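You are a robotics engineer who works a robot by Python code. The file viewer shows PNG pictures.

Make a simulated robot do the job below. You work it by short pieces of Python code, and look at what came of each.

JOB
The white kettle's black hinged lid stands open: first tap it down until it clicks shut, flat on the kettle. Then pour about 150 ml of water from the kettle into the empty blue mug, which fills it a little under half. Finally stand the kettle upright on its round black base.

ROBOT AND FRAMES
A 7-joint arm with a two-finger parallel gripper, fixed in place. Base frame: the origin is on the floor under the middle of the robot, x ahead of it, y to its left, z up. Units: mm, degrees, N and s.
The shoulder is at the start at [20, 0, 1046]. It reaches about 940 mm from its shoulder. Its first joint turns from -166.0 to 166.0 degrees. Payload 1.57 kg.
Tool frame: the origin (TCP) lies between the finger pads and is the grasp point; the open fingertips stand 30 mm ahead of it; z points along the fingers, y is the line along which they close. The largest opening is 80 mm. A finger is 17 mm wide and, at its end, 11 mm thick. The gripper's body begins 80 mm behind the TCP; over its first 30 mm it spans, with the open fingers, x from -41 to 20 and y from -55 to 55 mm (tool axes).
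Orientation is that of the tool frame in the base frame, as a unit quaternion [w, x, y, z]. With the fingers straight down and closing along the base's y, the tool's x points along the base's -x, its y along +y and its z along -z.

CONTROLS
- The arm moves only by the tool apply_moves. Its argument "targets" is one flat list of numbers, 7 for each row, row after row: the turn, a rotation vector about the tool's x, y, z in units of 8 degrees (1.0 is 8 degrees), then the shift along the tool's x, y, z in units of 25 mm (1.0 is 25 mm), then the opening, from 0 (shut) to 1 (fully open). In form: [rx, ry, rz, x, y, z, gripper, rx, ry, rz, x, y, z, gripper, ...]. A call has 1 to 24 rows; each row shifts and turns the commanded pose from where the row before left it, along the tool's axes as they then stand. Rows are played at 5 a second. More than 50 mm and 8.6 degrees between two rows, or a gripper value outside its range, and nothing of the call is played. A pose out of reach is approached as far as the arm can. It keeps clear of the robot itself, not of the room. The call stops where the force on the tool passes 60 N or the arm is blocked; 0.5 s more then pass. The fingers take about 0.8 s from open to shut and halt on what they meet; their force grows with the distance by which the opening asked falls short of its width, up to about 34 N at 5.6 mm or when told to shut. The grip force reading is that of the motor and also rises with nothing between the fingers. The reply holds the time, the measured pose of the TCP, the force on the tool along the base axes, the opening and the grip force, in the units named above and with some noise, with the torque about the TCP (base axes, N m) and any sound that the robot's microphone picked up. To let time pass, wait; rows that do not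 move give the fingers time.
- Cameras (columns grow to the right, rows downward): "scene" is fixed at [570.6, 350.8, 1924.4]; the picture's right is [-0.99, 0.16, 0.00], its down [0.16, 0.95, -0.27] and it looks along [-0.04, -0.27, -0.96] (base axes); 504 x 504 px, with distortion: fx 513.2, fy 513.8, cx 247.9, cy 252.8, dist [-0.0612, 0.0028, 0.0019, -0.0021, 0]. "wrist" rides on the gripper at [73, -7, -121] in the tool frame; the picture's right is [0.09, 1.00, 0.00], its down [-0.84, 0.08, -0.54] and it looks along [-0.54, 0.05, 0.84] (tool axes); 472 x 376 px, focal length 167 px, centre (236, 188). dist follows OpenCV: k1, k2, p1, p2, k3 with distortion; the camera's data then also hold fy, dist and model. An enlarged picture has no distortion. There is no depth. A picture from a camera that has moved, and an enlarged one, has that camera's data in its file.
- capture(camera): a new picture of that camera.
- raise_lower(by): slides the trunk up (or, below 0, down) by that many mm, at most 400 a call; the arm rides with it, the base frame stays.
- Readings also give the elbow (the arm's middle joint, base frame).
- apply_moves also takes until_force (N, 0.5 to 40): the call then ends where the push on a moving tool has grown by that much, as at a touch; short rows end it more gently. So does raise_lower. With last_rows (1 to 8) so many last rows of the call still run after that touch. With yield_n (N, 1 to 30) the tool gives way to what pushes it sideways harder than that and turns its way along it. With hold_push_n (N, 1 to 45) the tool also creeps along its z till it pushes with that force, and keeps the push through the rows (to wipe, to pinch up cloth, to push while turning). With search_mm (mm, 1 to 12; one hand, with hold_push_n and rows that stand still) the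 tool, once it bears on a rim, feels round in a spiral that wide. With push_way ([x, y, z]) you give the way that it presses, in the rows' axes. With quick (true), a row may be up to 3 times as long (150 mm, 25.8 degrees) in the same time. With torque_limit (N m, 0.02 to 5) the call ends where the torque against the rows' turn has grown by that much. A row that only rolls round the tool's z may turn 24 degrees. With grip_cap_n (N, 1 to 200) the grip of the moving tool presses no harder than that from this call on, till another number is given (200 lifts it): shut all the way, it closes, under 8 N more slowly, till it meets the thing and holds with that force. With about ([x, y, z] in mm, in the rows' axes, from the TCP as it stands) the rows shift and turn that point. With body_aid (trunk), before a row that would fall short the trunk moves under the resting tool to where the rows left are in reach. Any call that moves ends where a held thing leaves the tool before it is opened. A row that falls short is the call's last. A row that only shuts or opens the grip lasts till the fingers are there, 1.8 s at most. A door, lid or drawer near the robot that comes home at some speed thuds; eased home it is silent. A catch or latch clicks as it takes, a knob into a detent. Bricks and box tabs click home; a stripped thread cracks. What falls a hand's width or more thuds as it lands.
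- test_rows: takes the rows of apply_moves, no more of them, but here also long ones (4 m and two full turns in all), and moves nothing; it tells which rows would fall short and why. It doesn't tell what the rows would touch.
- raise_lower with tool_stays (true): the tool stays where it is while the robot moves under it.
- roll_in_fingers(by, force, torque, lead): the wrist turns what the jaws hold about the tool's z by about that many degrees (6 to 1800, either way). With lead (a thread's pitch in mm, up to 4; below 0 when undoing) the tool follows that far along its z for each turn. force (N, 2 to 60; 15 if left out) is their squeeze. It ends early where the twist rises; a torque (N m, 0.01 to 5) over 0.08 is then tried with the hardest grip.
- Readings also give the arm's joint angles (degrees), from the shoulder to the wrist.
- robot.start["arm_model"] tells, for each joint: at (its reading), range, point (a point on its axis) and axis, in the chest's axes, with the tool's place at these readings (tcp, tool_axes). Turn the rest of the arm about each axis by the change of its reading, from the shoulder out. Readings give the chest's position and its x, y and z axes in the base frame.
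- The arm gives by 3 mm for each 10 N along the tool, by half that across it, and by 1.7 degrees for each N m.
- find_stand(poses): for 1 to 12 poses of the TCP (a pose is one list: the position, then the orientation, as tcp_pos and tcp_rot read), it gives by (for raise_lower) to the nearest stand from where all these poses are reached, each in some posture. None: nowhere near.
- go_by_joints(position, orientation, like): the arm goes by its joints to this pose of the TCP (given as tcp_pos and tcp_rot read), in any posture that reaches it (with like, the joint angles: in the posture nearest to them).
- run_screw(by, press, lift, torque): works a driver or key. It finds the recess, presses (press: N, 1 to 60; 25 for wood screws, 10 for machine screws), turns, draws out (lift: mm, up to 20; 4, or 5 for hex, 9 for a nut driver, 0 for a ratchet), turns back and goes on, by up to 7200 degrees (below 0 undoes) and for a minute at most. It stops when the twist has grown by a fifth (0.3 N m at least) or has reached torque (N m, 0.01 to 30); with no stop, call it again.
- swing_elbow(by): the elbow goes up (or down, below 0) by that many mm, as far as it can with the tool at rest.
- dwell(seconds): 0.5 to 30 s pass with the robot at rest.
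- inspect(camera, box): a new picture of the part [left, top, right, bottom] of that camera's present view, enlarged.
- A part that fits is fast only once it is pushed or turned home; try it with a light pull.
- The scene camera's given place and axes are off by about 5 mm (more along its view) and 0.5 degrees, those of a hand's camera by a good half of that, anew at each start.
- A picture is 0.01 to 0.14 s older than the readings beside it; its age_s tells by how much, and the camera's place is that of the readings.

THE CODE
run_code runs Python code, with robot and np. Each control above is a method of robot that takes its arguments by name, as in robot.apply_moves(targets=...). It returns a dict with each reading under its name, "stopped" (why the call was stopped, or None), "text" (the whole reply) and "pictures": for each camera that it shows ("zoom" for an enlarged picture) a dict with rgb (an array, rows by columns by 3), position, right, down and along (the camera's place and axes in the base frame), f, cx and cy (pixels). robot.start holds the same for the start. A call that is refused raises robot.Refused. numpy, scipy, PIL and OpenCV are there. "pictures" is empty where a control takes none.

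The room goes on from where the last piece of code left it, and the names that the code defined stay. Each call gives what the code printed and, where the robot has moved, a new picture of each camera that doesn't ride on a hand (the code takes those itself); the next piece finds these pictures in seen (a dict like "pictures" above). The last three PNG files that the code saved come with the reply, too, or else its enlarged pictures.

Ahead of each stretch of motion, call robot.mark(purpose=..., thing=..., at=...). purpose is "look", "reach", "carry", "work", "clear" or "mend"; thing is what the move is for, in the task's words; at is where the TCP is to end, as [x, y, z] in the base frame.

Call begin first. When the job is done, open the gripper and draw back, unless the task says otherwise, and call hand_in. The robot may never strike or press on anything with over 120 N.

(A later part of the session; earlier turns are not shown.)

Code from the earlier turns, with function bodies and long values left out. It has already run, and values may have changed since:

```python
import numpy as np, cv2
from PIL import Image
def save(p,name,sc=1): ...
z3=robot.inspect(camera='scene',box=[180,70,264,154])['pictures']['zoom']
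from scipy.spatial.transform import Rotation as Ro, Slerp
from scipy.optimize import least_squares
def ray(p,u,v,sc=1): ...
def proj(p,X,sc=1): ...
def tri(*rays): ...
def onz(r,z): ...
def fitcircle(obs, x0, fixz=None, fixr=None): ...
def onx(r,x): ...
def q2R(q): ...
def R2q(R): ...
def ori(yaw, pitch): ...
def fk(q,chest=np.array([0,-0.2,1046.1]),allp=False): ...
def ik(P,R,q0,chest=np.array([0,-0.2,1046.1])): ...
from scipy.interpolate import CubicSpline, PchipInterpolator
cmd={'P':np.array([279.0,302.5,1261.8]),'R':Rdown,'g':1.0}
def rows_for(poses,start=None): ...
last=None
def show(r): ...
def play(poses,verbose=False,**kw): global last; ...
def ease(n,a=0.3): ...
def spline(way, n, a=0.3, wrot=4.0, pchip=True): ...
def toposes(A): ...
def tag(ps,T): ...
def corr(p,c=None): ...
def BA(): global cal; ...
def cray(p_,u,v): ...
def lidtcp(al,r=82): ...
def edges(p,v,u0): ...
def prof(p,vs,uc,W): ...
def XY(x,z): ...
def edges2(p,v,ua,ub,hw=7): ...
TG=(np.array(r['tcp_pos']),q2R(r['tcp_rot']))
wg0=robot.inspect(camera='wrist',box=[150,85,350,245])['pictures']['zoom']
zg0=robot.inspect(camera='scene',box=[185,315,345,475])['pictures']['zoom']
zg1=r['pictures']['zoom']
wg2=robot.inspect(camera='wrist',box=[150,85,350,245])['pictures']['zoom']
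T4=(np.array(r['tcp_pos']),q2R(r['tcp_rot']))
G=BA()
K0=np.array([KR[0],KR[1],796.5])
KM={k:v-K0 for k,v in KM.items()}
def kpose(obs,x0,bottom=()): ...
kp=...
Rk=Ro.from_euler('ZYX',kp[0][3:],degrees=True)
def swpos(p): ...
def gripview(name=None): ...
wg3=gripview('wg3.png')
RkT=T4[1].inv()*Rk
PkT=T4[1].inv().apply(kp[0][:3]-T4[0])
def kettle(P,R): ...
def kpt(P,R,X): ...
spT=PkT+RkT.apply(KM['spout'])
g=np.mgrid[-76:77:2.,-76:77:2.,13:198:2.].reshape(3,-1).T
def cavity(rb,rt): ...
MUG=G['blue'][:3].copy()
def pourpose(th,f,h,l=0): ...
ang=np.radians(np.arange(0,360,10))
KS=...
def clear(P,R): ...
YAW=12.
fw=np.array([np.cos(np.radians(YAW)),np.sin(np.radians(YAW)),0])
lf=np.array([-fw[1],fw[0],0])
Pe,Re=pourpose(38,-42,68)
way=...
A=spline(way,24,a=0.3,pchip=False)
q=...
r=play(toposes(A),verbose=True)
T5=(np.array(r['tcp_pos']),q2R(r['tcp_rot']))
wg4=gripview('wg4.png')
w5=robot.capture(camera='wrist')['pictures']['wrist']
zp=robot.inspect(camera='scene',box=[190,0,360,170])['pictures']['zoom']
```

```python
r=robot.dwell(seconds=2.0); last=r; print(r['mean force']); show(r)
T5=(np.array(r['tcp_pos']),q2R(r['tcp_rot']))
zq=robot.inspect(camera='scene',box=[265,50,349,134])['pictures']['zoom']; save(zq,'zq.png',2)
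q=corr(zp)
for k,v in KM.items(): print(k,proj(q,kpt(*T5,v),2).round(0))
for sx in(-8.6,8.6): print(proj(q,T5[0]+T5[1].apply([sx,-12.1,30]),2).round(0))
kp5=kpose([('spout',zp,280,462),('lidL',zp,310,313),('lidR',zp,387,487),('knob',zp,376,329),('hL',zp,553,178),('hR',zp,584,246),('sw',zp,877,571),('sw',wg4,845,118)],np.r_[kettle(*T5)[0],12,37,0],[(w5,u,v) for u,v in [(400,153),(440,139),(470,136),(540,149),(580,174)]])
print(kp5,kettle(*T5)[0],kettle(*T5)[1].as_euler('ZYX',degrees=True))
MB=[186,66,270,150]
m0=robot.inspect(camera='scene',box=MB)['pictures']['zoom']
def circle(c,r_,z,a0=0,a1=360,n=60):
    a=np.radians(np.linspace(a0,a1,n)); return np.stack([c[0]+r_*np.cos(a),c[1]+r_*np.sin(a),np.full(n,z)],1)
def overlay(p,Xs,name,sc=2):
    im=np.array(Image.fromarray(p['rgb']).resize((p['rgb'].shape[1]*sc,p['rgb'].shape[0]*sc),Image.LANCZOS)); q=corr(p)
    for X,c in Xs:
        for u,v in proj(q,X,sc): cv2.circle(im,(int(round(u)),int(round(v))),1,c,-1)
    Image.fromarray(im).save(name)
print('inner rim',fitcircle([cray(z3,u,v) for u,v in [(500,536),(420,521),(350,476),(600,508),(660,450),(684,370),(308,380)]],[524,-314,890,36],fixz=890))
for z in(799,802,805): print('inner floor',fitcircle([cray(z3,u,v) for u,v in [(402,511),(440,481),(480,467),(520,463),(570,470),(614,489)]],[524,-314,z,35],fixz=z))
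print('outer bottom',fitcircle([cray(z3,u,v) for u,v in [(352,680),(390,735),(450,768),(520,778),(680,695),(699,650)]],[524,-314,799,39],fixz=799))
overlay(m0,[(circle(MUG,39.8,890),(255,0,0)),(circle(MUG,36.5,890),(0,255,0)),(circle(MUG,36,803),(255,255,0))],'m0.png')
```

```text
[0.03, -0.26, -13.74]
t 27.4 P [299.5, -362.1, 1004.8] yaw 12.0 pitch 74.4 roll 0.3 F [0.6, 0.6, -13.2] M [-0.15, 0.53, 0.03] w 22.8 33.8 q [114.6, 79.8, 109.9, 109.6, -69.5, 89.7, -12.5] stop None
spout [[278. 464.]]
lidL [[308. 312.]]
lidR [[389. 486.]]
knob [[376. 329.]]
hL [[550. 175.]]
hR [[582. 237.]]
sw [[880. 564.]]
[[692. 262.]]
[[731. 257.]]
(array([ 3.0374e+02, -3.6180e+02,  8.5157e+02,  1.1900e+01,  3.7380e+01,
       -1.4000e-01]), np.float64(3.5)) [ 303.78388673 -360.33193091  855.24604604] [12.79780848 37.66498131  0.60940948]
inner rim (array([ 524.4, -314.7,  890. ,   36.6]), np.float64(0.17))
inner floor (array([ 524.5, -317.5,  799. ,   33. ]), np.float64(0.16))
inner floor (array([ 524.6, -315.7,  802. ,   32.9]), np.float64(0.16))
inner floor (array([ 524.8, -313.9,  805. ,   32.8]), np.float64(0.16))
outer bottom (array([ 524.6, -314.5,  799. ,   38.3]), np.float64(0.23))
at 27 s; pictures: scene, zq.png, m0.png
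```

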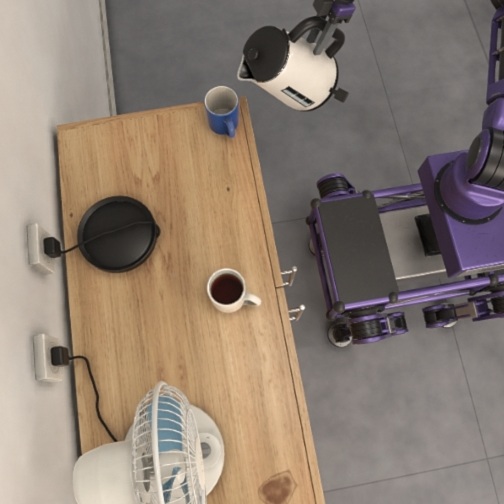

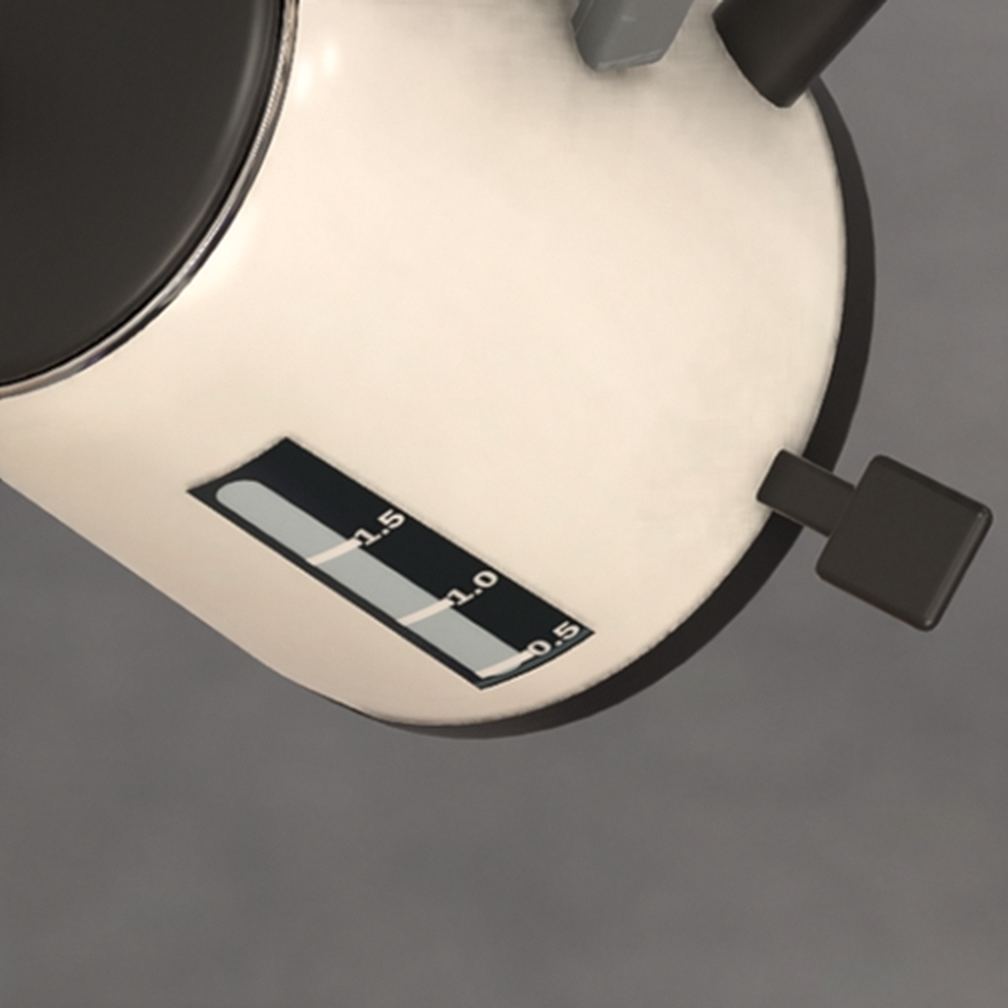

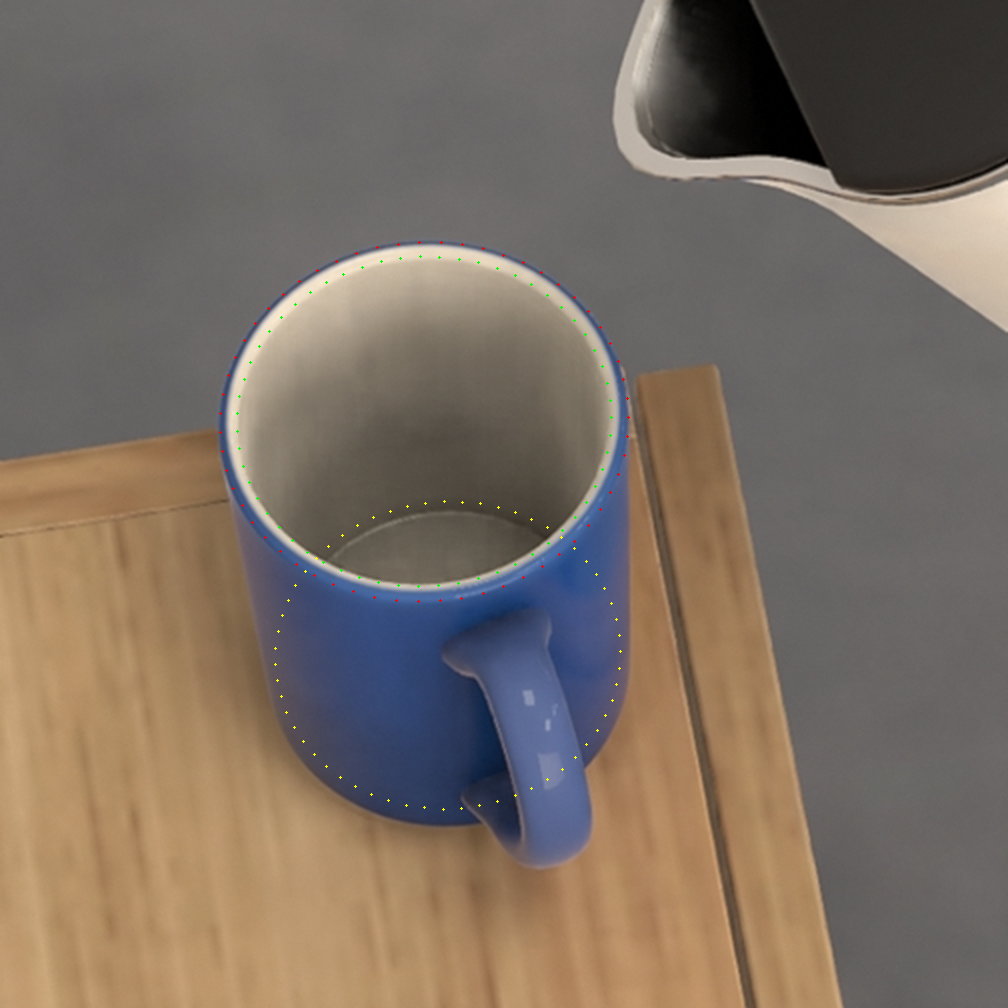

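```python
fI=PchipInterpolator([37.7,47,56,63,70,95],[-42,-26,-14,-11,-10,-8]); hI=PchipInterpolator([37.7,47,56,63,70,95],[70.5,46,30,24,20,18])
def pp(th): return (*pourpose(th,float(fI(th)),float(hI(th))),0)
for th in(38,43,47,52,56,60,65,70,75,80,85): print(th,clear(*pp(th)[:2]))
TH=37.7
def tilt(to,n,extra=0,**kw):
    global TH
    ths=TH+(to-TH)*(ease(n) if n>3 else np.arange(1,n+1)/n); r=play([pp(t) for t in ths]+[pp(to)]*extra,**kw); TH=to; return r
def mugview(): return robot.inspect(camera='scene',box=MB)['pictures']['zoom']
robot.mark(purpose='work',thing="pour about 150 ml of water from the kettle into the blue mug",at=[float(v) for v in pp(70)[0].round(0)])
r=tilt(56,9)
m1=mugview(); save(m1,'m1.png',2)
print(kpt(r['tcp_pos'],q2R(r['tcp_rot']),KM['spout'])-MUG)
```

```text
38 [399.  59.  89.  80.]
43 [390.  45.  74.  78.]
47 [384.  36.  64.  77.]
52 [377.  27.  53.  76.]
56 [373.  23.  47.  78.]
60 [370.  21.  44.  82.]
65 [367.  20.  41.  89.]
70 [364.  19.  39.  96.]
75 [362.  18.  38. 104.]
80 [360.  17.  37. 111.]
85 [357.  17.  37. 111.]
t 29.6 P [347.9, -351.0, 1020.7] yaw 11.8 pitch 92.4 roll 0.0 F [0.9, 0.2, -13.2] M [-0.04, 0.16, -0.02] w 22.8 34.2 q [98.2, 66.6, 99.7, 97.2, -65.9, 98.4, -9.7] stop None
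[-13.37600409  -2.48458489  30.76909391]
at 30 s; pictures: scene, m1.png
```

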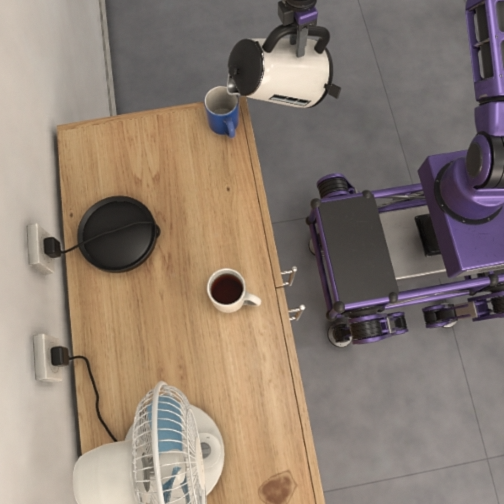

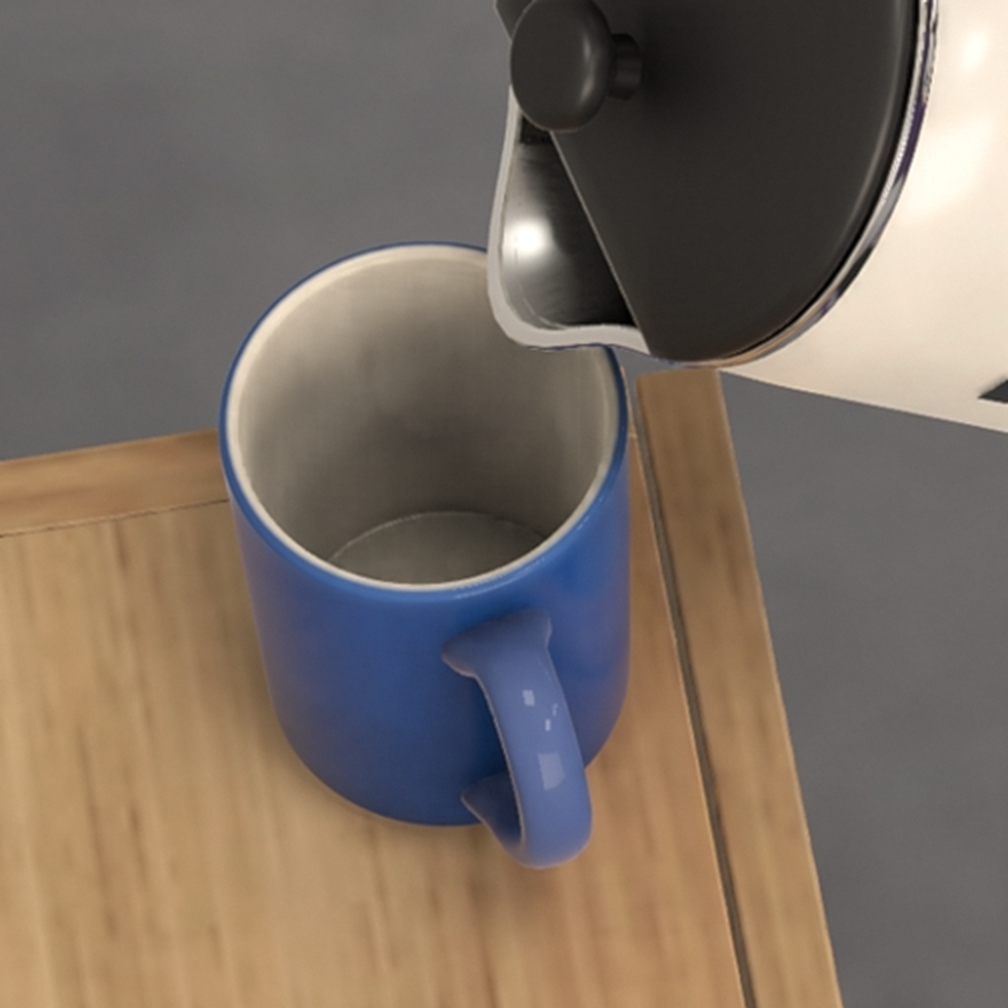

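```python
print(robot.test_rows(targets=rows_for([pp(t) for t in range(58,92,2)]))['text'])
qm=corr(m1)
mask=np.zeros((504,504),np.uint8); cv2.fillPoly(mask,[proj(qm,circle(MUG,34,890)).round().astype(np.int32)],1); full=mask.copy(); mask[:203]=0
def change(a,b):
    A_=cv2.GaussianBlur(a['rgb'].astype(np.float32),(0,0),1.5)+5;B_=cv2.GaussianBlur(b['rgb'].astype(np.float32),(0,0),1.5)+5
    D=np.log(B_/A_); D-=np.median(D[300:500,0:100].reshape(-1,3),0); d=D[mask>0]
    return round(float(np.percentile(np.abs(d-np.median(d,0)).max(1),99.5)),3),np.median(d,0).round(3)
prev=mugview(); base_n=change(m1,prev); print('noise',base_n,'vs far',change(m0,m1))
thr=max(0.06,2*base_n[0]); hist=[(TH,prev)]
while TH<72:
    r=tilt(TH+2,3); m=mugview(); c=change(prev,m); print(TH,c,[l for l in r['text'].split('\n') if 'heard' in l]); hist.append((TH,m)); prev=m
    if c[0]>thr or r['stopped'] or 'heard' in r['text']: break
save(m,'m2.png',2); wg5=gripview('wg5.png')
```

```text
every row is in reach
noise (0.015, array([ 0., -0., -0.], dtype=float32)) vs far (0.276, array([-0.119, -0.12 , -0.121], dtype=float32))
t 30.7 P [353.3, -350.1, 1026.1] yaw 11.8 pitch 94.6 roll 0.0 F [0.5, 0.5, -13.7] M [-0.01, 0.08, -0.03] w 22.8 34.2 q [96.3, 62.6, 96.0, 95.0, -63.1, 97.6, -11.1] stop None
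58 (0.037, array([-0.008, -0.008, -0.008], dtype=float32)) []
t 31.7 P [356.1, -349.5, 1028.6] yaw 11.8 pitch 96.3 roll -0.0 F [0.5, 0.0, -13.3] M [0.01, 0.03, 0.0] w 22.8 34.4 q [94.4, 61.8, 95.0, 93.3, -62.7, 99.1, -11.1] stop None
60 (0.082, array([-0.024, -0.025, -0.025], dtype=float32)) []
at 32 s; pictures: scene, m2.png, wg5.png
```

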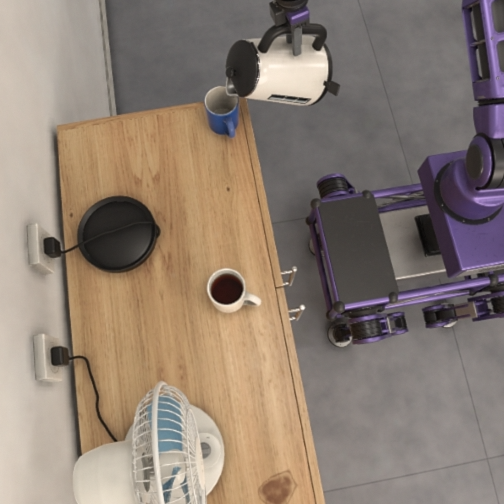

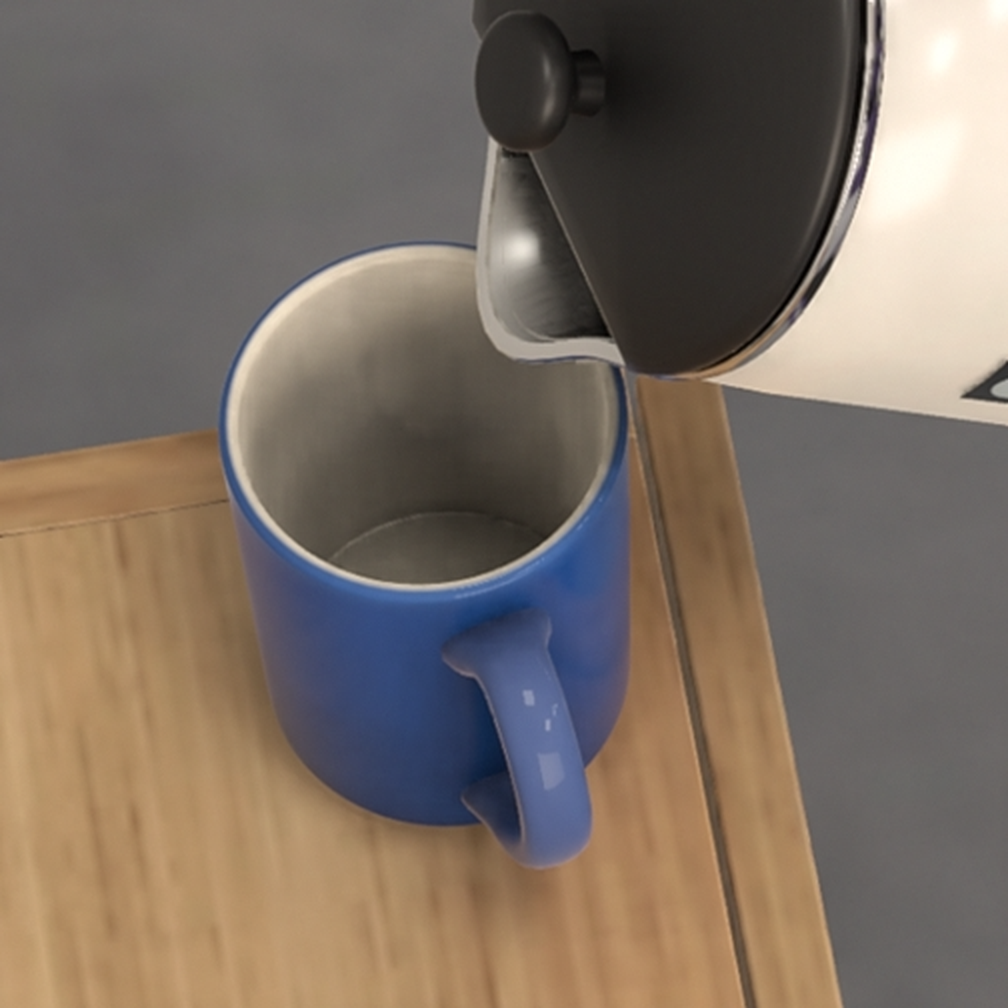

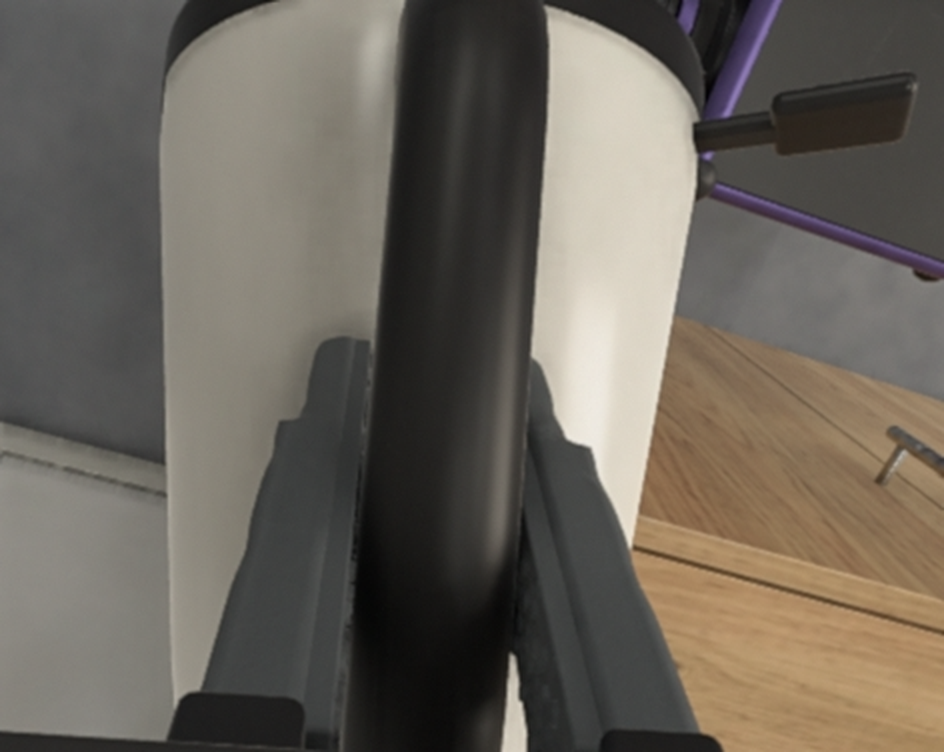

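```python
def change(a,b):
    A_=cv2.GaussianBlur(a['rgb'].astype(np.float32),(0,0),1.2)+5;B_=cv2.GaussianBlur(b['rgb'].astype(np.float32),(0,0),1.2)+5
    D=np.log(B_/A_); M=mask.astype(np.float32)[...,None]
    Lp=cv2.GaussianBlur(D*M,(0,0),5)/(cv2.GaussianBlur(M,(0,0),5)[...,None]+1e-6)
    return round(float(np.percentile(np.abs((D-Lp).mean(2))[mask>0],99.5)),3),round(float(np.percentile(np.abs(D[...,2]-D[...,0])[mask>0],99)),3)
for i in range(len(hist)-1): print(change(hist[i][1],hist[i+1][1]))
print(change(m0,m1))
while TH<74:
    r=tilt(TH+2,3); m=mugview(); c=change(prev,m); print(TH,c,[l for l in r['text'].split('\n') if 'heard' in l]); hist.append((TH,m)); prev=m
    if c[0]>0.045 or c[1]>0.045 or r['stopped'] or 'heard' in r['text']: break
save(m,'m2.png',2); wg5=gripview('wg5.png')
```

```text
(0.014, 0.018)
(0.024, 0.02)
(0.053, 0.029)
t 32.9 P [361.7, -347.5, 1032.9] yaw 12.0 pitch 98.5 roll -0.0 F [-0.6, 0.1, -13.9] M [0.0, 0.01, 0.01] w 22.8 34.2 q [92.1, 58.3, 91.0, 91.3, -60.2, 98.5, -12.5] stop None
62 (0.018, 0.02) []
t 34.3 P [368.8, -347.0, 1036.6] yaw 12.0 pitch 100.6 roll -0.0 F [-0.3, 0.4, -14.3] M [0.04, -0.08, 0.05] w 22.8 34.0 q [89.7, 56.4, 88.3, 89.3, -59.0, 99.2, -13.3] stop None
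64 (0.018, 0.02) []
t 35.6 P [371.3, -345.3, 1039.9] yaw 11.9 pitch 102.6 roll 0.2 F [-0.1, 0.3, -14.3] M [0.03, -0.08, -0.01] w 22.8 33.9 q [87.1, 53.5, 84.1, 87.3, -56.4, 99.0, -14.8] stop None
66 (0.033, 0.022) []
t 37.0 P [376.7, -344.7, 1043.2] yaw 11.8 pitch 104.7 roll -0.1 F [0.9, 0.8, -14.7] M [0.05, -0.11, 0.0] w 22.8 34.2 q [84.4, 51.9, 81.1, 85.2, -55.2, 100.1, -15.7] stop None
68 (0.032, 0.025) []
t 38.5 P [379.8, -344.5, 1047.5] yaw 11.8 pitch 106.6 roll 0.1 F [0.3, -0.5, -13.5] M [0.04, -0.08, -0.01] w 22.8 34.0 q [81.4, 49.4, 76.5, 83.0, -52.8, 100.3, -17.5] stop None
70 (0.045, 0.028) []
t 40.4 P [386.8, -342.1, 1052.2] yaw 11.9 pitch 108.6 roll -0.0 F [0.2, 0.1, -13.7] M [-0.02, -0.04, -0.01] w 22.8 34.6 q [78.3, 48.4, 73.3, 80.7, -51.9, 101.8, -18.5] stop None
72 (0.062, 0.036) []
at 41 s; pictures: scene, m2.png, wg5.png
```

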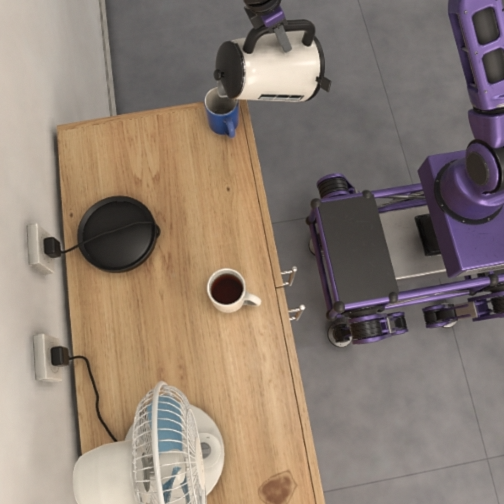

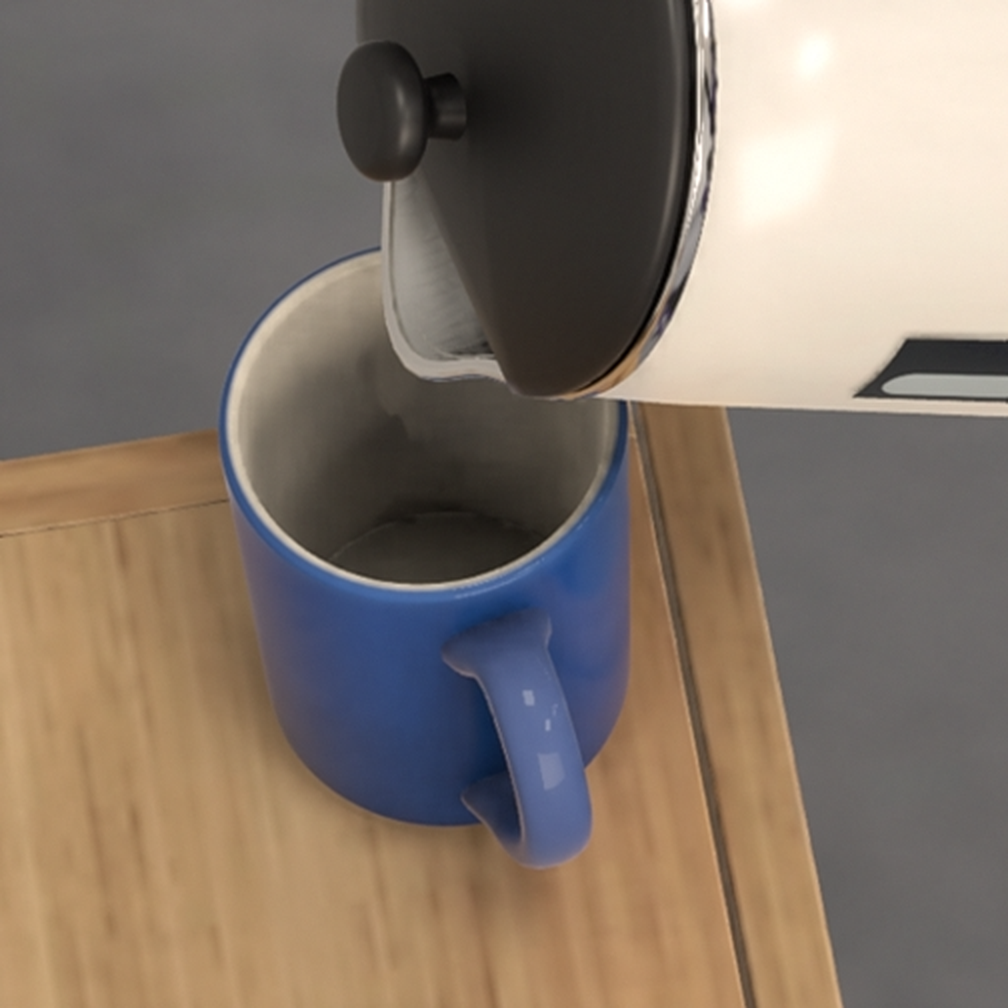

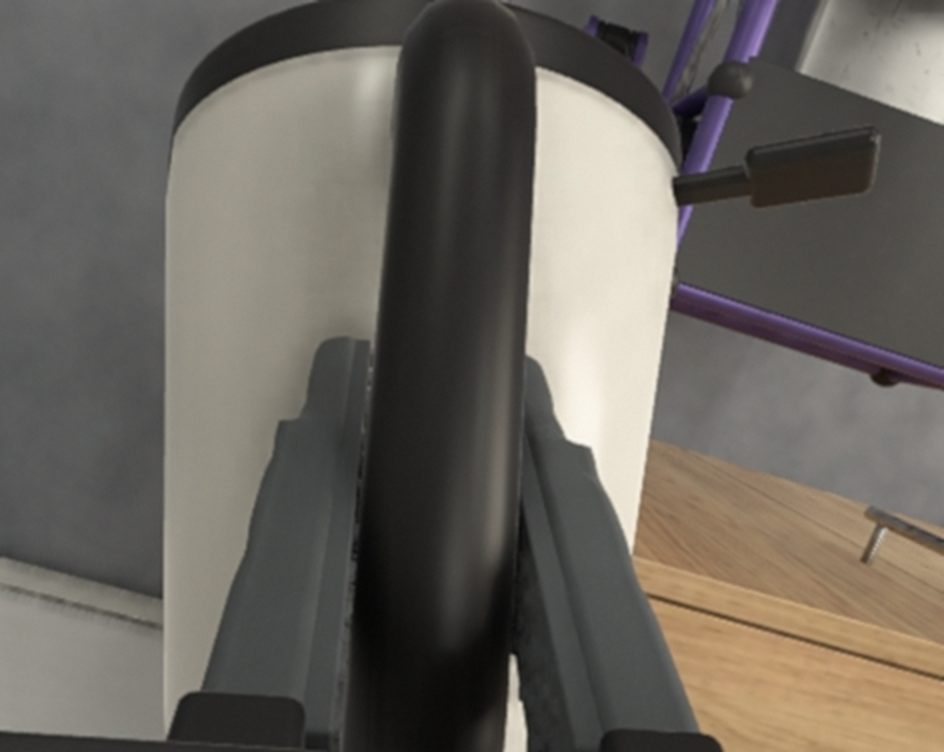

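```python
r=robot.dwell(seconds=1.0); last=r; print(r['text'])
T6=(np.array(r['tcp_pos']),q2R(r['tcp_rot']))
w6=robot.capture(camera='wrist')['pictures']['wrist']; save(w6,'w6.png',2); tag([w6],T6)
wg6=gripview()
zr6=robot.inspect(camera='scene',box=[195,0,335,140])['pictures']['zoom']; save(zr6,'zr6.png',2)
zs6=robot.inspect(camera='scene',box=[236,0,320,84])['pictures']['zoom']; save(zs6,'zs6.png',2)
```

```text
clock: 42.7
tcp_pos: [386.8, -342.2, 1052.2]
tcp_rot: [-0.161, -0.102, 0.982, -0.017]
contact_force: [-0.8, 0.0, -14.7]
mean force: [-0.24, 0.21, -13.82]
moment: [0.0, -0.05, -0.01]
grip_width: 22.8
gripper_force: 33.9
joint angles: [78.2, 48.4, 73.3, 80.7, -51.9, 101.8, -18.4]
elbow: [110.5, -263.5, 1279.1]
trunk travel left (down, up): [-61.0, 54.0]
chest position: [0.5, -0.7, 1046.5]
chest axes: [[1.0, 0.0, -0.0006], [0.0, 1.0, 0.0005], [0.0006, -0.0005, 1.0]]
at 43 s; pictures: scene, w6.png, zr6.png, zs6.png
```

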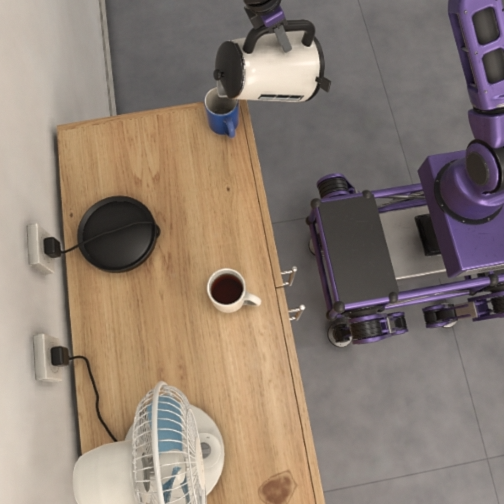

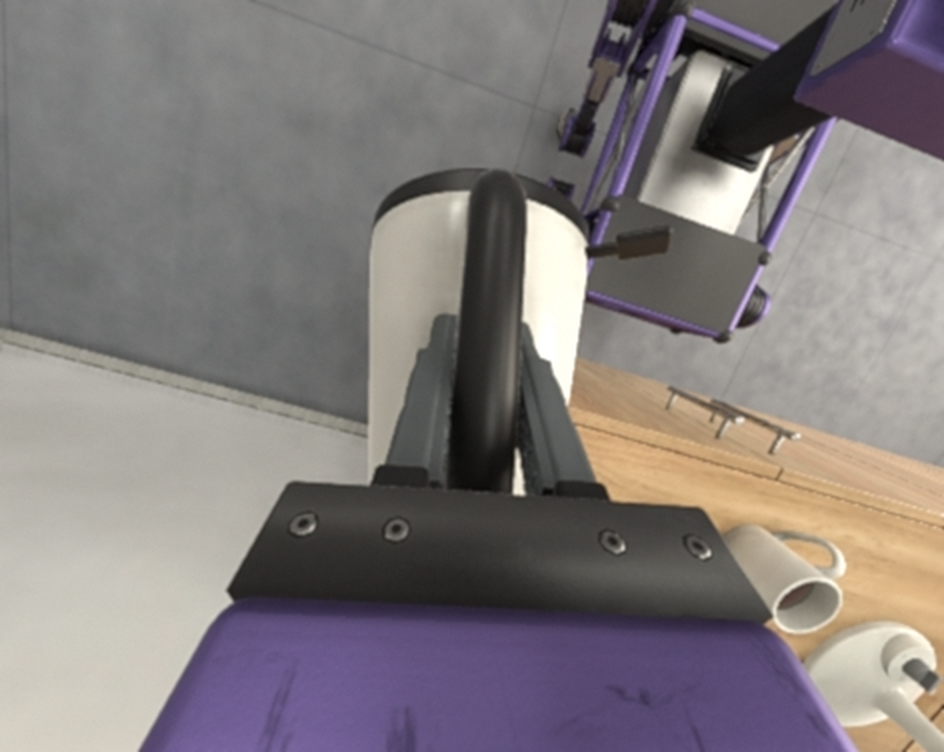

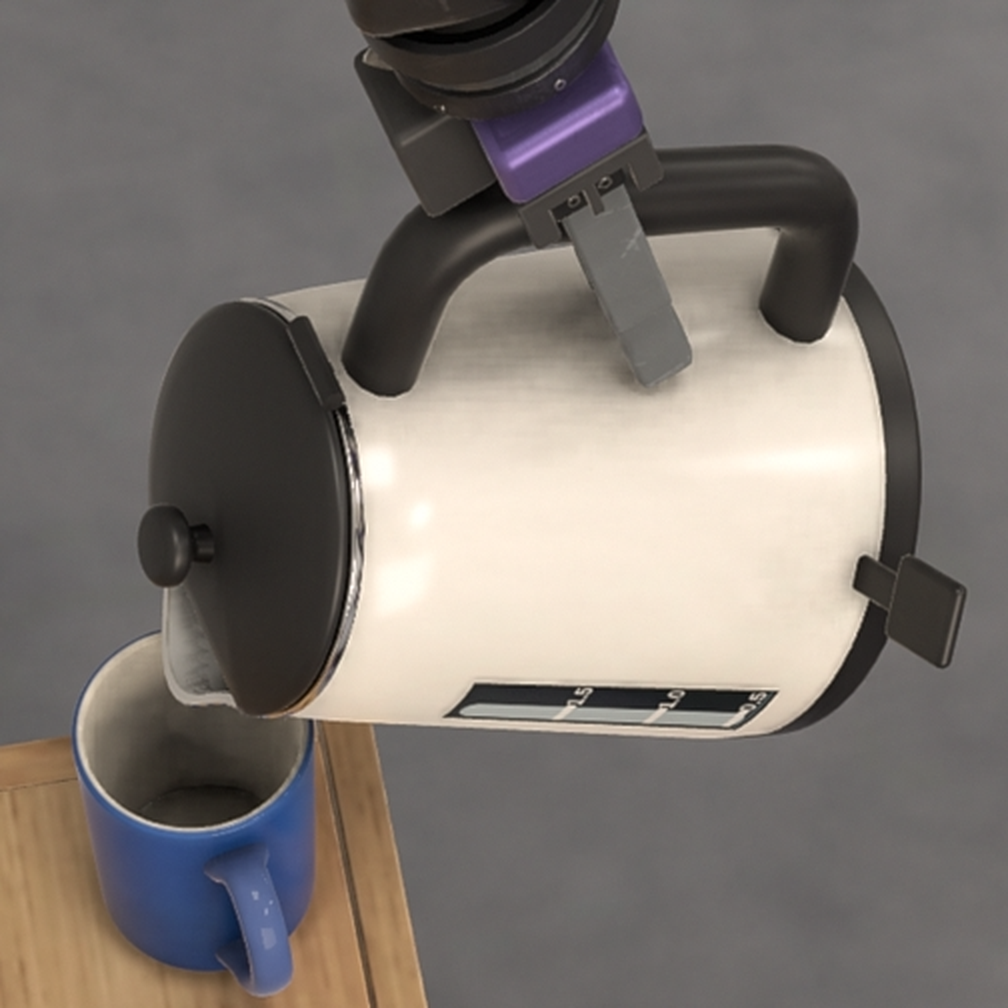

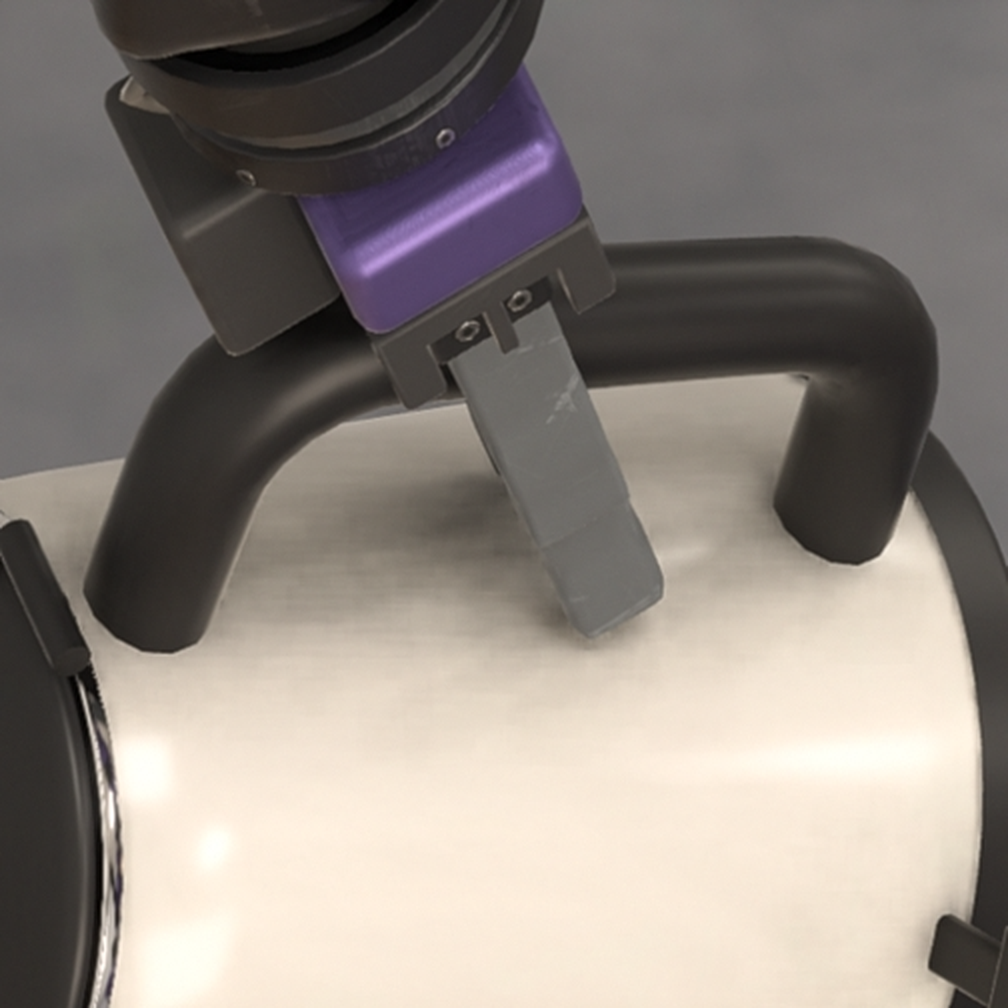

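```python
states=[(TG,[('spout',zg0,96,518),('lidL',zg0,208,352),('lidR',zg0,251,646),('knob',zg0,331,479),('hL',zg0,586,384),('hR',zg0,604,483),('sw',zg0,603,752),('sw',wg0,801,200)]),
 (T4,[('spout',zg1,84,524),('lidL',zg1,191,359),('lidR',zg1,235,653),('knob',zg1,301,486),('hL',zg1,570,386),('hR',zg1,588,488),('sw',zg1,673,747),('sw',wg2,844,122)]),
 (wg4['T'],[('spout',zp,280,462),('lidL',zp,310,313),('lidR',zp,387,487),('knob',zp,376,329),('hL',zp,553,178),('hR',zp,584,246),('sw',zp,877,571),('sw',wg4,845,118)]),
 (T6,[('spout',zr6,170,688),('lidR',zr6,241,710),('knob',zr6,165,545),('hL',zr6,297,320),('hR',zr6,336,403),('sw',zr6,923,610),('sw',wg6,814,172)])]
Bx=ori(0,0).inv()
def rel(x,z,phi,y=0.,e=(0,0)):
    return np.array([x,y,z]),ori(0,phi).inv()*Ro.from_euler('zx',e,degrees=True)
keys=list(KM); KM0=dict(KM)
def res(x):
    out=[]; km={k:KM0[k]+x[12+3*i:15+3*i] for i,k in enumerate(keys)}
    for i,k in enumerate(keys): out+=list(x[12+3*i:15+3*i]/(np.array([.7,.7,1]) if k in('hL','hR','sw') else np.array([1,1,5])))
    for j,(T,obs) in enumerate(states):
        p_,R_=rel(*x[3*j:3*j+3],x[-3],x[-2:])
        for k,pic,u,v in obs:
            o,d=cray(pic,u,v); e=T[0]+T[1].apply(p_+R_.apply(km[k]))-o; out+=list((e-d*(e@d))/(0.3 if 'T' in pic else 1))
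    p_,R_=rel(*x[0:3],x[-3],x[-2:]); out+=list((TG[0]+TG[1].apply(p_)-K0)/1); out.append((x[2]-45.1)/0.2)
    # common pivot
    pk=x[-7:-5]; pt=x[-5:-3]
    for j in range(4):
        p_,R_=rel(*x[3*j:3*j+3]); X=p_+R_.apply([pk[0],0,pk[1]]); out+=list((X[[0,2]]-pt)/0.7)
    out+=[(pk[0]+119)/5,(pk[1]-136)/20]
    return np.array(out)
x0=np.r_[[PkT[0],PkT[2],37]*4,np.zeros(21),-119,136,0,-30,0,0,0]
rr=least_squares(res,x0); x=rr.x; print(rr.cost); print(x[:12].reshape(4,3).round(2)); print(x[-7:].round(2))
KM={k:KM0[k]+x[12+3*i:15+3*i] for i,k in enumerate(keys)}; print({k:v.round(1).tolist() for k,v in KM.items()})
PK=np.array([x[-7],0,x[-6]]); p_,R_=rel(*x[9:12],x[-3],x[-2:]); PT=p_+R_.apply(PK); EE=x[-2:].copy(); print('pivot',PK,PT)
def relphi(phi):
    R_=ori(0,phi).inv()*Ro.from_euler('zx',EE,degrees=True); return PT-R_.apply(PK),R_
PHI=x[11]; PkT,RkT=relphi(PHI)
sp=kpt(*T6,KM['spout'])-MUG; print('spout f,l,h',sp@fw,sp@lf,sp[2],'tilt',108.6-PHI,clear(*T6))
o_,Rr=kettle(*T6)
def onplane(r_):
    o,d=r_; o=Rr.inv().apply(o-o_); d=Rr.inv().apply(d); return (o-d*o[1]/d[1]).round(1)
HC=np.array([onplane(cray(zs6,u,v)) for u,v in [(148,595),(180,490),(215,430),(270,380),(340,350),(620,313),(800,305),(850,325),(872,380),(840,510)]]); print(HC)
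for phi in range(45,95,5):
    p_,R_=relphi(phi); X=p_+R_.apply(HC[:5]); print(phi,X[:,[0,2]].round(0).tolist())
```

```text
21.931076155909274
[[ 11.03 150.57  45.15]
 [ 39.37 144.1   35.82]
 [ 42.38 144.75  35.08]
 [ 21.19 148.93  41.63]]
[-115.71  142.15   -7.75  -32.09   -0.58   -0.39   -0.2 ]
{'spout': [81.6, -0.7, 199.2], 'lidL': [43.5, -40.2, 202.7], 'lidR': [43.5, 40.0, 203.5], 'knob': [13.8, -0.1, 223.9], 'hL': [-61.0, -14.4, 200.8], 'hR': [-60.7, 13.8, 200.0], 'sw': [-54.8, 96.9, 24.3]}
pivot [-115.71325262    0.          142.14835776] [ -8.17597934   0.7076871  -31.99085748]
spout f,l,h 6.849380190496417 -0.21096359096521414 30.6561340152233 tilt 66.96544971186918 [361.  25.  44.  92.]
[[ -60.3    0.   179.6]
 [ -85.3    0.   183.7]
 [ -99.     0.   182.6]
 [-110.     0.   176.5]
 [-116.4    0.   165.5]
 [-123.4    0.   111.7]
 [-124.5    0.    74. ]
 [-119.6    0.    60.3]
 [-106.5    0.    47.8]
 [ -74.5    0.    36.7]]
45 [[-74.0, -19.0], [-59.0, -40.0], [-49.0, -49.0], [-37.0, -52.0], [-24.0, -49.0]]
50 [[-75.0, -25.0], [-58.0, -44.0], [-47.0, -52.0], [-35.0, -55.0], [-23.0, -50.0]]
55 [[-75.0, -31.0], [-57.0, -49.0], [-45.0, -56.0], [-33.0, -57.0], [-21.0, -52.0]]
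60 [[-75.0, -37.0], [-55.0, -53.0], [-43.0, -59.0], [-30.0, -59.0], [-19.0, -53.0]]
65 [[-74.0, -43.0], [-53.0, -57.0], [-40.0, -62.0], [-28.0, -61.0], [-17.0, -53.0]]
70 [[-73.0, -48.0], [-51.0, -61.0], [-38.0, -64.0], [-25.0, -62.0], [-16.0, -54.0]]
75 [[-71.0, -54.0], [-48.0, -64.0], [-35.0, -67.0], [-23.0, -64.0], [-14.0, -55.0]]
80 [[-69.0, -59.0], [-45.0, -68.0], [-32.0, -69.0], [-20.0, -65.0], [-12.0, -55.0]]
85 [[-67.0, -64.0], [-42.0, -71.0], [-28.0, -71.0], [-17.0, -66.0], [-10.0, -55.0]]
90 [[-64.0, -69.0], [-39.0, -74.0], [-25.0, -72.0], [-14.0, -66.0], [-7.0, -55.0]]
at 43 s; pictures: none, as the robot has not moved
```

```python
log={56:([347.9,-351.0,1020.7],11.8,92.4),58:([353.3,-350.1,1026.1],11.8,94.6),60:([356.1,-349.5,1028.6],11.8,96.3),62:([361.7,-347.5,1032.9],12,98.5),64:([368.8,-347.0,1036.6],12,100.6),66:([371.3,-345.3,1039.9],11.9,102.6),68:([376.7,-344.7,1043.2],11.8,104.7),70:([379.8,-344.5,1047.5],11.8,106.6),72:([386.8,-342.1,1052.2],11.9,108.6)}
tiles=[]
def track(ref,box,img):
    t=cv2.cvtColor(ref['rgb'],cv2.COLOR_RGB2GRAY)[box[1]:box[3],box[0]:box[2]]; g=cv2.cvtColor(img['rgb'],cv2.COLOR_RGB2GRAY)
    c=cv2.matchTemplate(g,t,cv2.TM_CCOEFF_NORMED); _,mx,_,(u,v)=cv2.minMaxLoc(c)
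    du=0.5*(c[v,u-1]-c[v,u+1])/(c[v,u-1]-2*c[v,u]+c[v,u+1]) if 0<u<c.shape[1]-1 else 0
    dv=0.5*(c[v-1,u]-c[v+1,u])/(c[v-1,u]-2*c[v,u]+c[v+1,u]) if 0<v<c.shape[0]-1 else 0
    return np.array([u+du-box[0],v+dv-box[1]]),mx
ref=hist[-1][1]
def kp_phi(P,R,phi,X):
    p_,R_=relphi(phi); return np.array(P)+R.apply(p_+R_.apply(X))
u_ref=proj(qm,kp_phi(log[72][0],ori(*log[72][1:]),PHI,KM['knob']))[0]
for th,pic in hist:
    d,mx=track(ref,(165,18,236,92),pic); P,yw,pt=log[th]
    phis=np.arange(30,46,0.05); e=[abs(proj(qm,kp_phi(P,ori(yw,pt),ph,KM['knob']))[0][0]-u_ref[0]-d[0]) for ph in phis]; ph=phis[np.argmin(e)]
    print(th,d.round(1),round(mx,2),'phi %.1f tilt %.1f'%(ph,pt-ph))
im=np.vstack([np.hstack([h[1]['rgb'][0:330,100:430] for h in hist[i:i+3]]) for i in(0,3,6)]); Image.fromarray(im).save('hist.png')
def pose2(yaw,th,phi,f,h,l=0):
    R=ori(yaw,th+phi); p_,R_=relphi(phi); a=np.radians(yaw)
    return MUG+f*np.array([np.cos(a),np.sin(a),0])+l*np.array([-np.sin(a),np.cos(a),0])+[0,0,h]-R.apply(p_+R_.apply(KM['spout'])),R,0
for yend in(12,25,40):
    seq=[pose2(12+(yend-12)*min(1,k/10),67+k*0.8,PHI+k*1.7,-6,24) for k in range(1,23)]
    print(yend,robot.test_rows(targets=rows_for(seq))['text'])
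```

```text
56 [-45.4 280.3] 0.69 phi 46.0 tilt 46.4
58 [ 77.7 -18. ] 0.73 phi 36.3 tilt 58.3
60 [ 69.8 -13.3] 0.82 phi 37.3 tilt 59.0
62 [60.2 -8.7] 0.91 phi 37.2 tilt 61.3
64 [52.3 -2.9] 0.96 phi 35.6 tilt 65.0
66 [43.   0.5] 0.98 phi 37.5 tilt 65.1
68 [31.8  1.2] 0.99 phi 38.0 tilt 66.7
70 [16.9  0.2] 0.99 phi 40.7 tilt 65.9
72 [-0.  0.] 1.0 phi 41.7 tilt 66.9
12 every row is in reach
25 every row is in reach
40 every row is in reach
at 43 s; pictures: scene, hist.png
```

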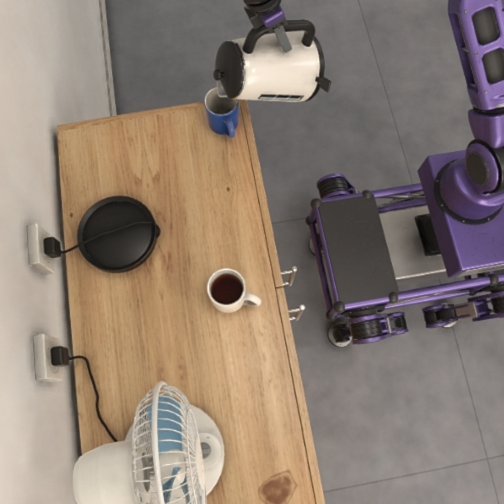

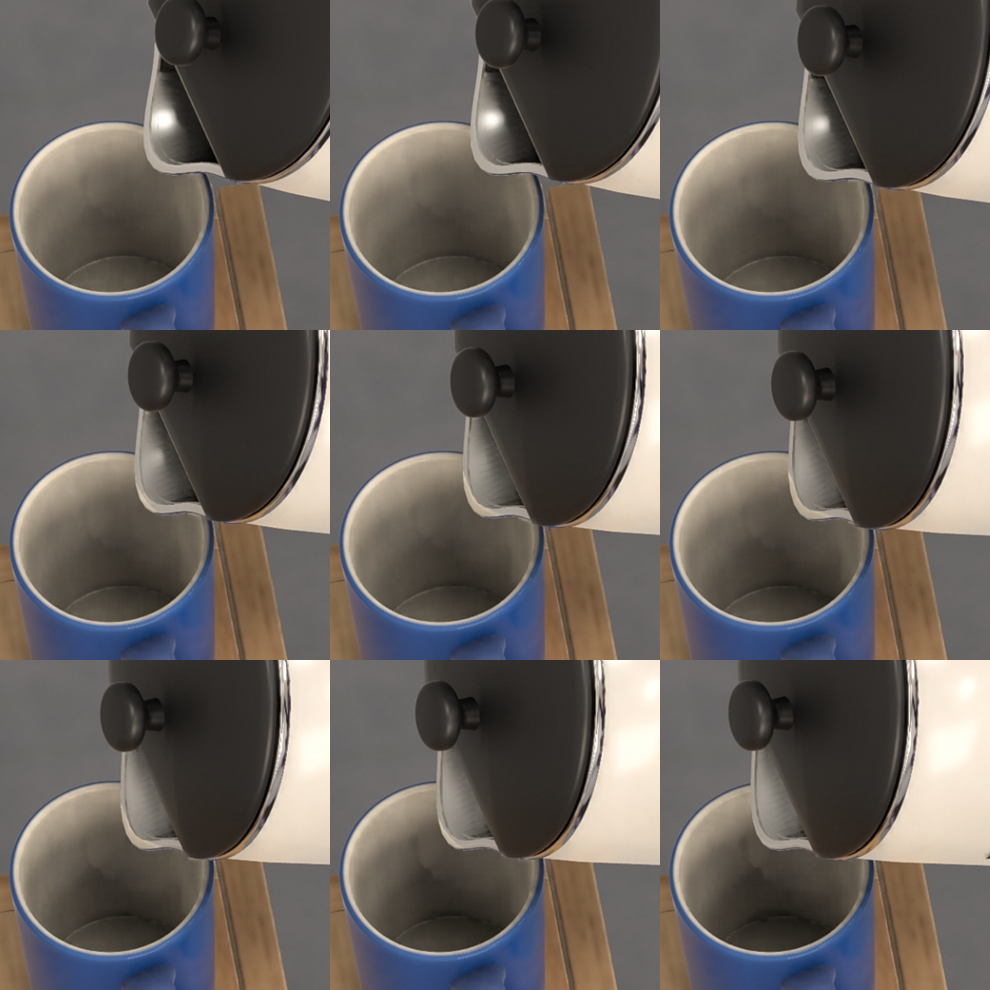

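```python
from scipy.ndimage import map_coordinates
azs=np.radians(np.r_[np.arange(128,160,2),np.arange(204,236,2)])
BZ=13.
PHS=np.arange(30,100,0.1)
def bandtable(pic,bz):
    q=corr(pic); T=pic['T']; out=[]
    X=np.stack([77.3*np.cos(azs),77.3*np.sin(azs),np.full(len(azs),bz)],1)
    for ph in PHS: out.append(proj(q,kp_phi(T[0],T[1],ph,X)))
    return np.array(out)
def getphi(pic):
    g=cv2.GaussianBlur(cv2.cvtColor(pic['rgb'],cv2.COLOR_RGB2GRAY).astype(np.float32),(0,0),1.0)
    a=map_coordinates(g,[TAB[...,1]+2,TAB[...,0]],order=1,mode='nearest'); b=map_coordinates(g,[TAB[...,1]-2,TAB[...,0]],order=1,mode='nearest')
    sc=(a-b).mean(1); i=np.argmax(sc); sl=slice(max(0,i-8),i+9); w=np.maximum(sc[sl]-0.6*sc[i],0)
    return round(float((PHS[sl]*w).sum()/w.sum()),2),round(float(sc[i]))
for bz in(13,15,17):
    TAB=bandtable(wg6,bz); print(bz,[getphi(p_) for p_ in(wg0,wg2,wg3,wg4,wg5,wg6)])
```

```text
13 [(46.37, 80), (37.49, 75), (37.44, 82), (37.14, 73), (43.18, 88), (43.58, 85)]
15 [(45.73, 84), (36.79, 81), (36.74, 88), (36.44, 79), (42.52, 93), (42.92, 91)]
17 [(45.07, 85), (36.08, 85), (36.03, 92), (35.74, 83), (41.85, 95), (42.24, 93)]
at 43 s; pictures: none, as the robot has not moved
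```

```python
def yp(r):
    R=q2R(r['tcp_rot']); z=R.apply([0,0,1]); y=R.apply([0,1,0]); yaw=np.arctan2(-y[0],y[1])
    return np.degrees(yaw),np.degrees(np.arctan2(-z[2],z@[np.cos(yaw),np.sin(yaw),0]))%360
S={'yaw':12.,'pitch':108.7,'phi':42.2}
def step(dp,dphi,dyaw,n=3,f=-5,h=25,extra=0):
    P1,R1,_=pose2(S['yaw']+dyaw,S['pitch']+dp-S['phi']-dphi,S['phi']+dphi,f,h); P0_,R0_=cmd['P'].copy(),cmd['R']
    sl=Slerp([0,1],Ro.concatenate([R0_,R1]))
    r=play([(P0_+(P1-P0_)*k/n,sl(k/n),0) for k in range(1,n+1)]+[(P1,R1,0)]*extra)
    S['yaw']+=dyaw; S['pitch']+=dp
    return state(r)
def state(r):
    global PkT,RkT,gv
    gv=gripview(); ph,sc=getphi(gv); S['phi']=ph; PkT,RkT=relphi(ph); yw,pt=yp(r); a=np.radians(yw)
    sp=kpt(r['tcp_pos'],q2R(r['tcp_rot']),KM['spout'])-MUG; S['tilt']=pt-ph
    print('   phi %.2f (%d) tilt %.2f spout f %.1f l %.1f h %.1f'%(ph,sc,pt-ph,sp@[np.cos(a),np.sin(a),0],sp@[-np.sin(a),np.cos(a),0],sp[2]),[l for l in r['text'].split('\n') if 'heard' in l or 'mean' in l])
    return r
robot.mark(purpose='work',thing="pour about 150 ml of water from the kettle into the blue mug",at=[float(v) for v in pose2(22,69,52,-5,25)[0].round(0)])
for k in range(4):
    r=step(3,2.5,2.5,f=[-1,-4,-5,-5][k],h=[28,26,25,25][k])
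    if S['tilt']>68.6 or r['stopped']: break
m3=mugview(); save(m3,'m3.png',2); save(gv,'gv.png',2)
```

```text
t 43.9 P [379.4, -349.8, 1050.3] yaw 14.6 pitch 112.0 roll 0.0 F [-0.1, 0.4, -13.0] M [-0.01, -0.08, 0.02] w 22.8 34.3 q [76.0, 46.3, 68.3, 80.1, -51.3, 101.8, -23.1] stop None
   phi 43.62 (92) tilt 68.34 spout f -4.2 l 1.2 h 24.7 []
t 45.1 P [381.7, -356.3, 1052.7] yaw 17.1 pitch 114.6 roll 0.1 F [0.3, -0.5, -13.5] M [0.0, -0.07, -0.05] w 22.9 34.1 q [73.4, 46.3, 65.5, 78.2, -52.5, 103.4, -26.7] stop None
   phi 45.66 (97) tilt 68.97 spout f -4.3 l 0.8 h 24.7 []
at 46 s; pictures: scene, m3.png, gv.png
```

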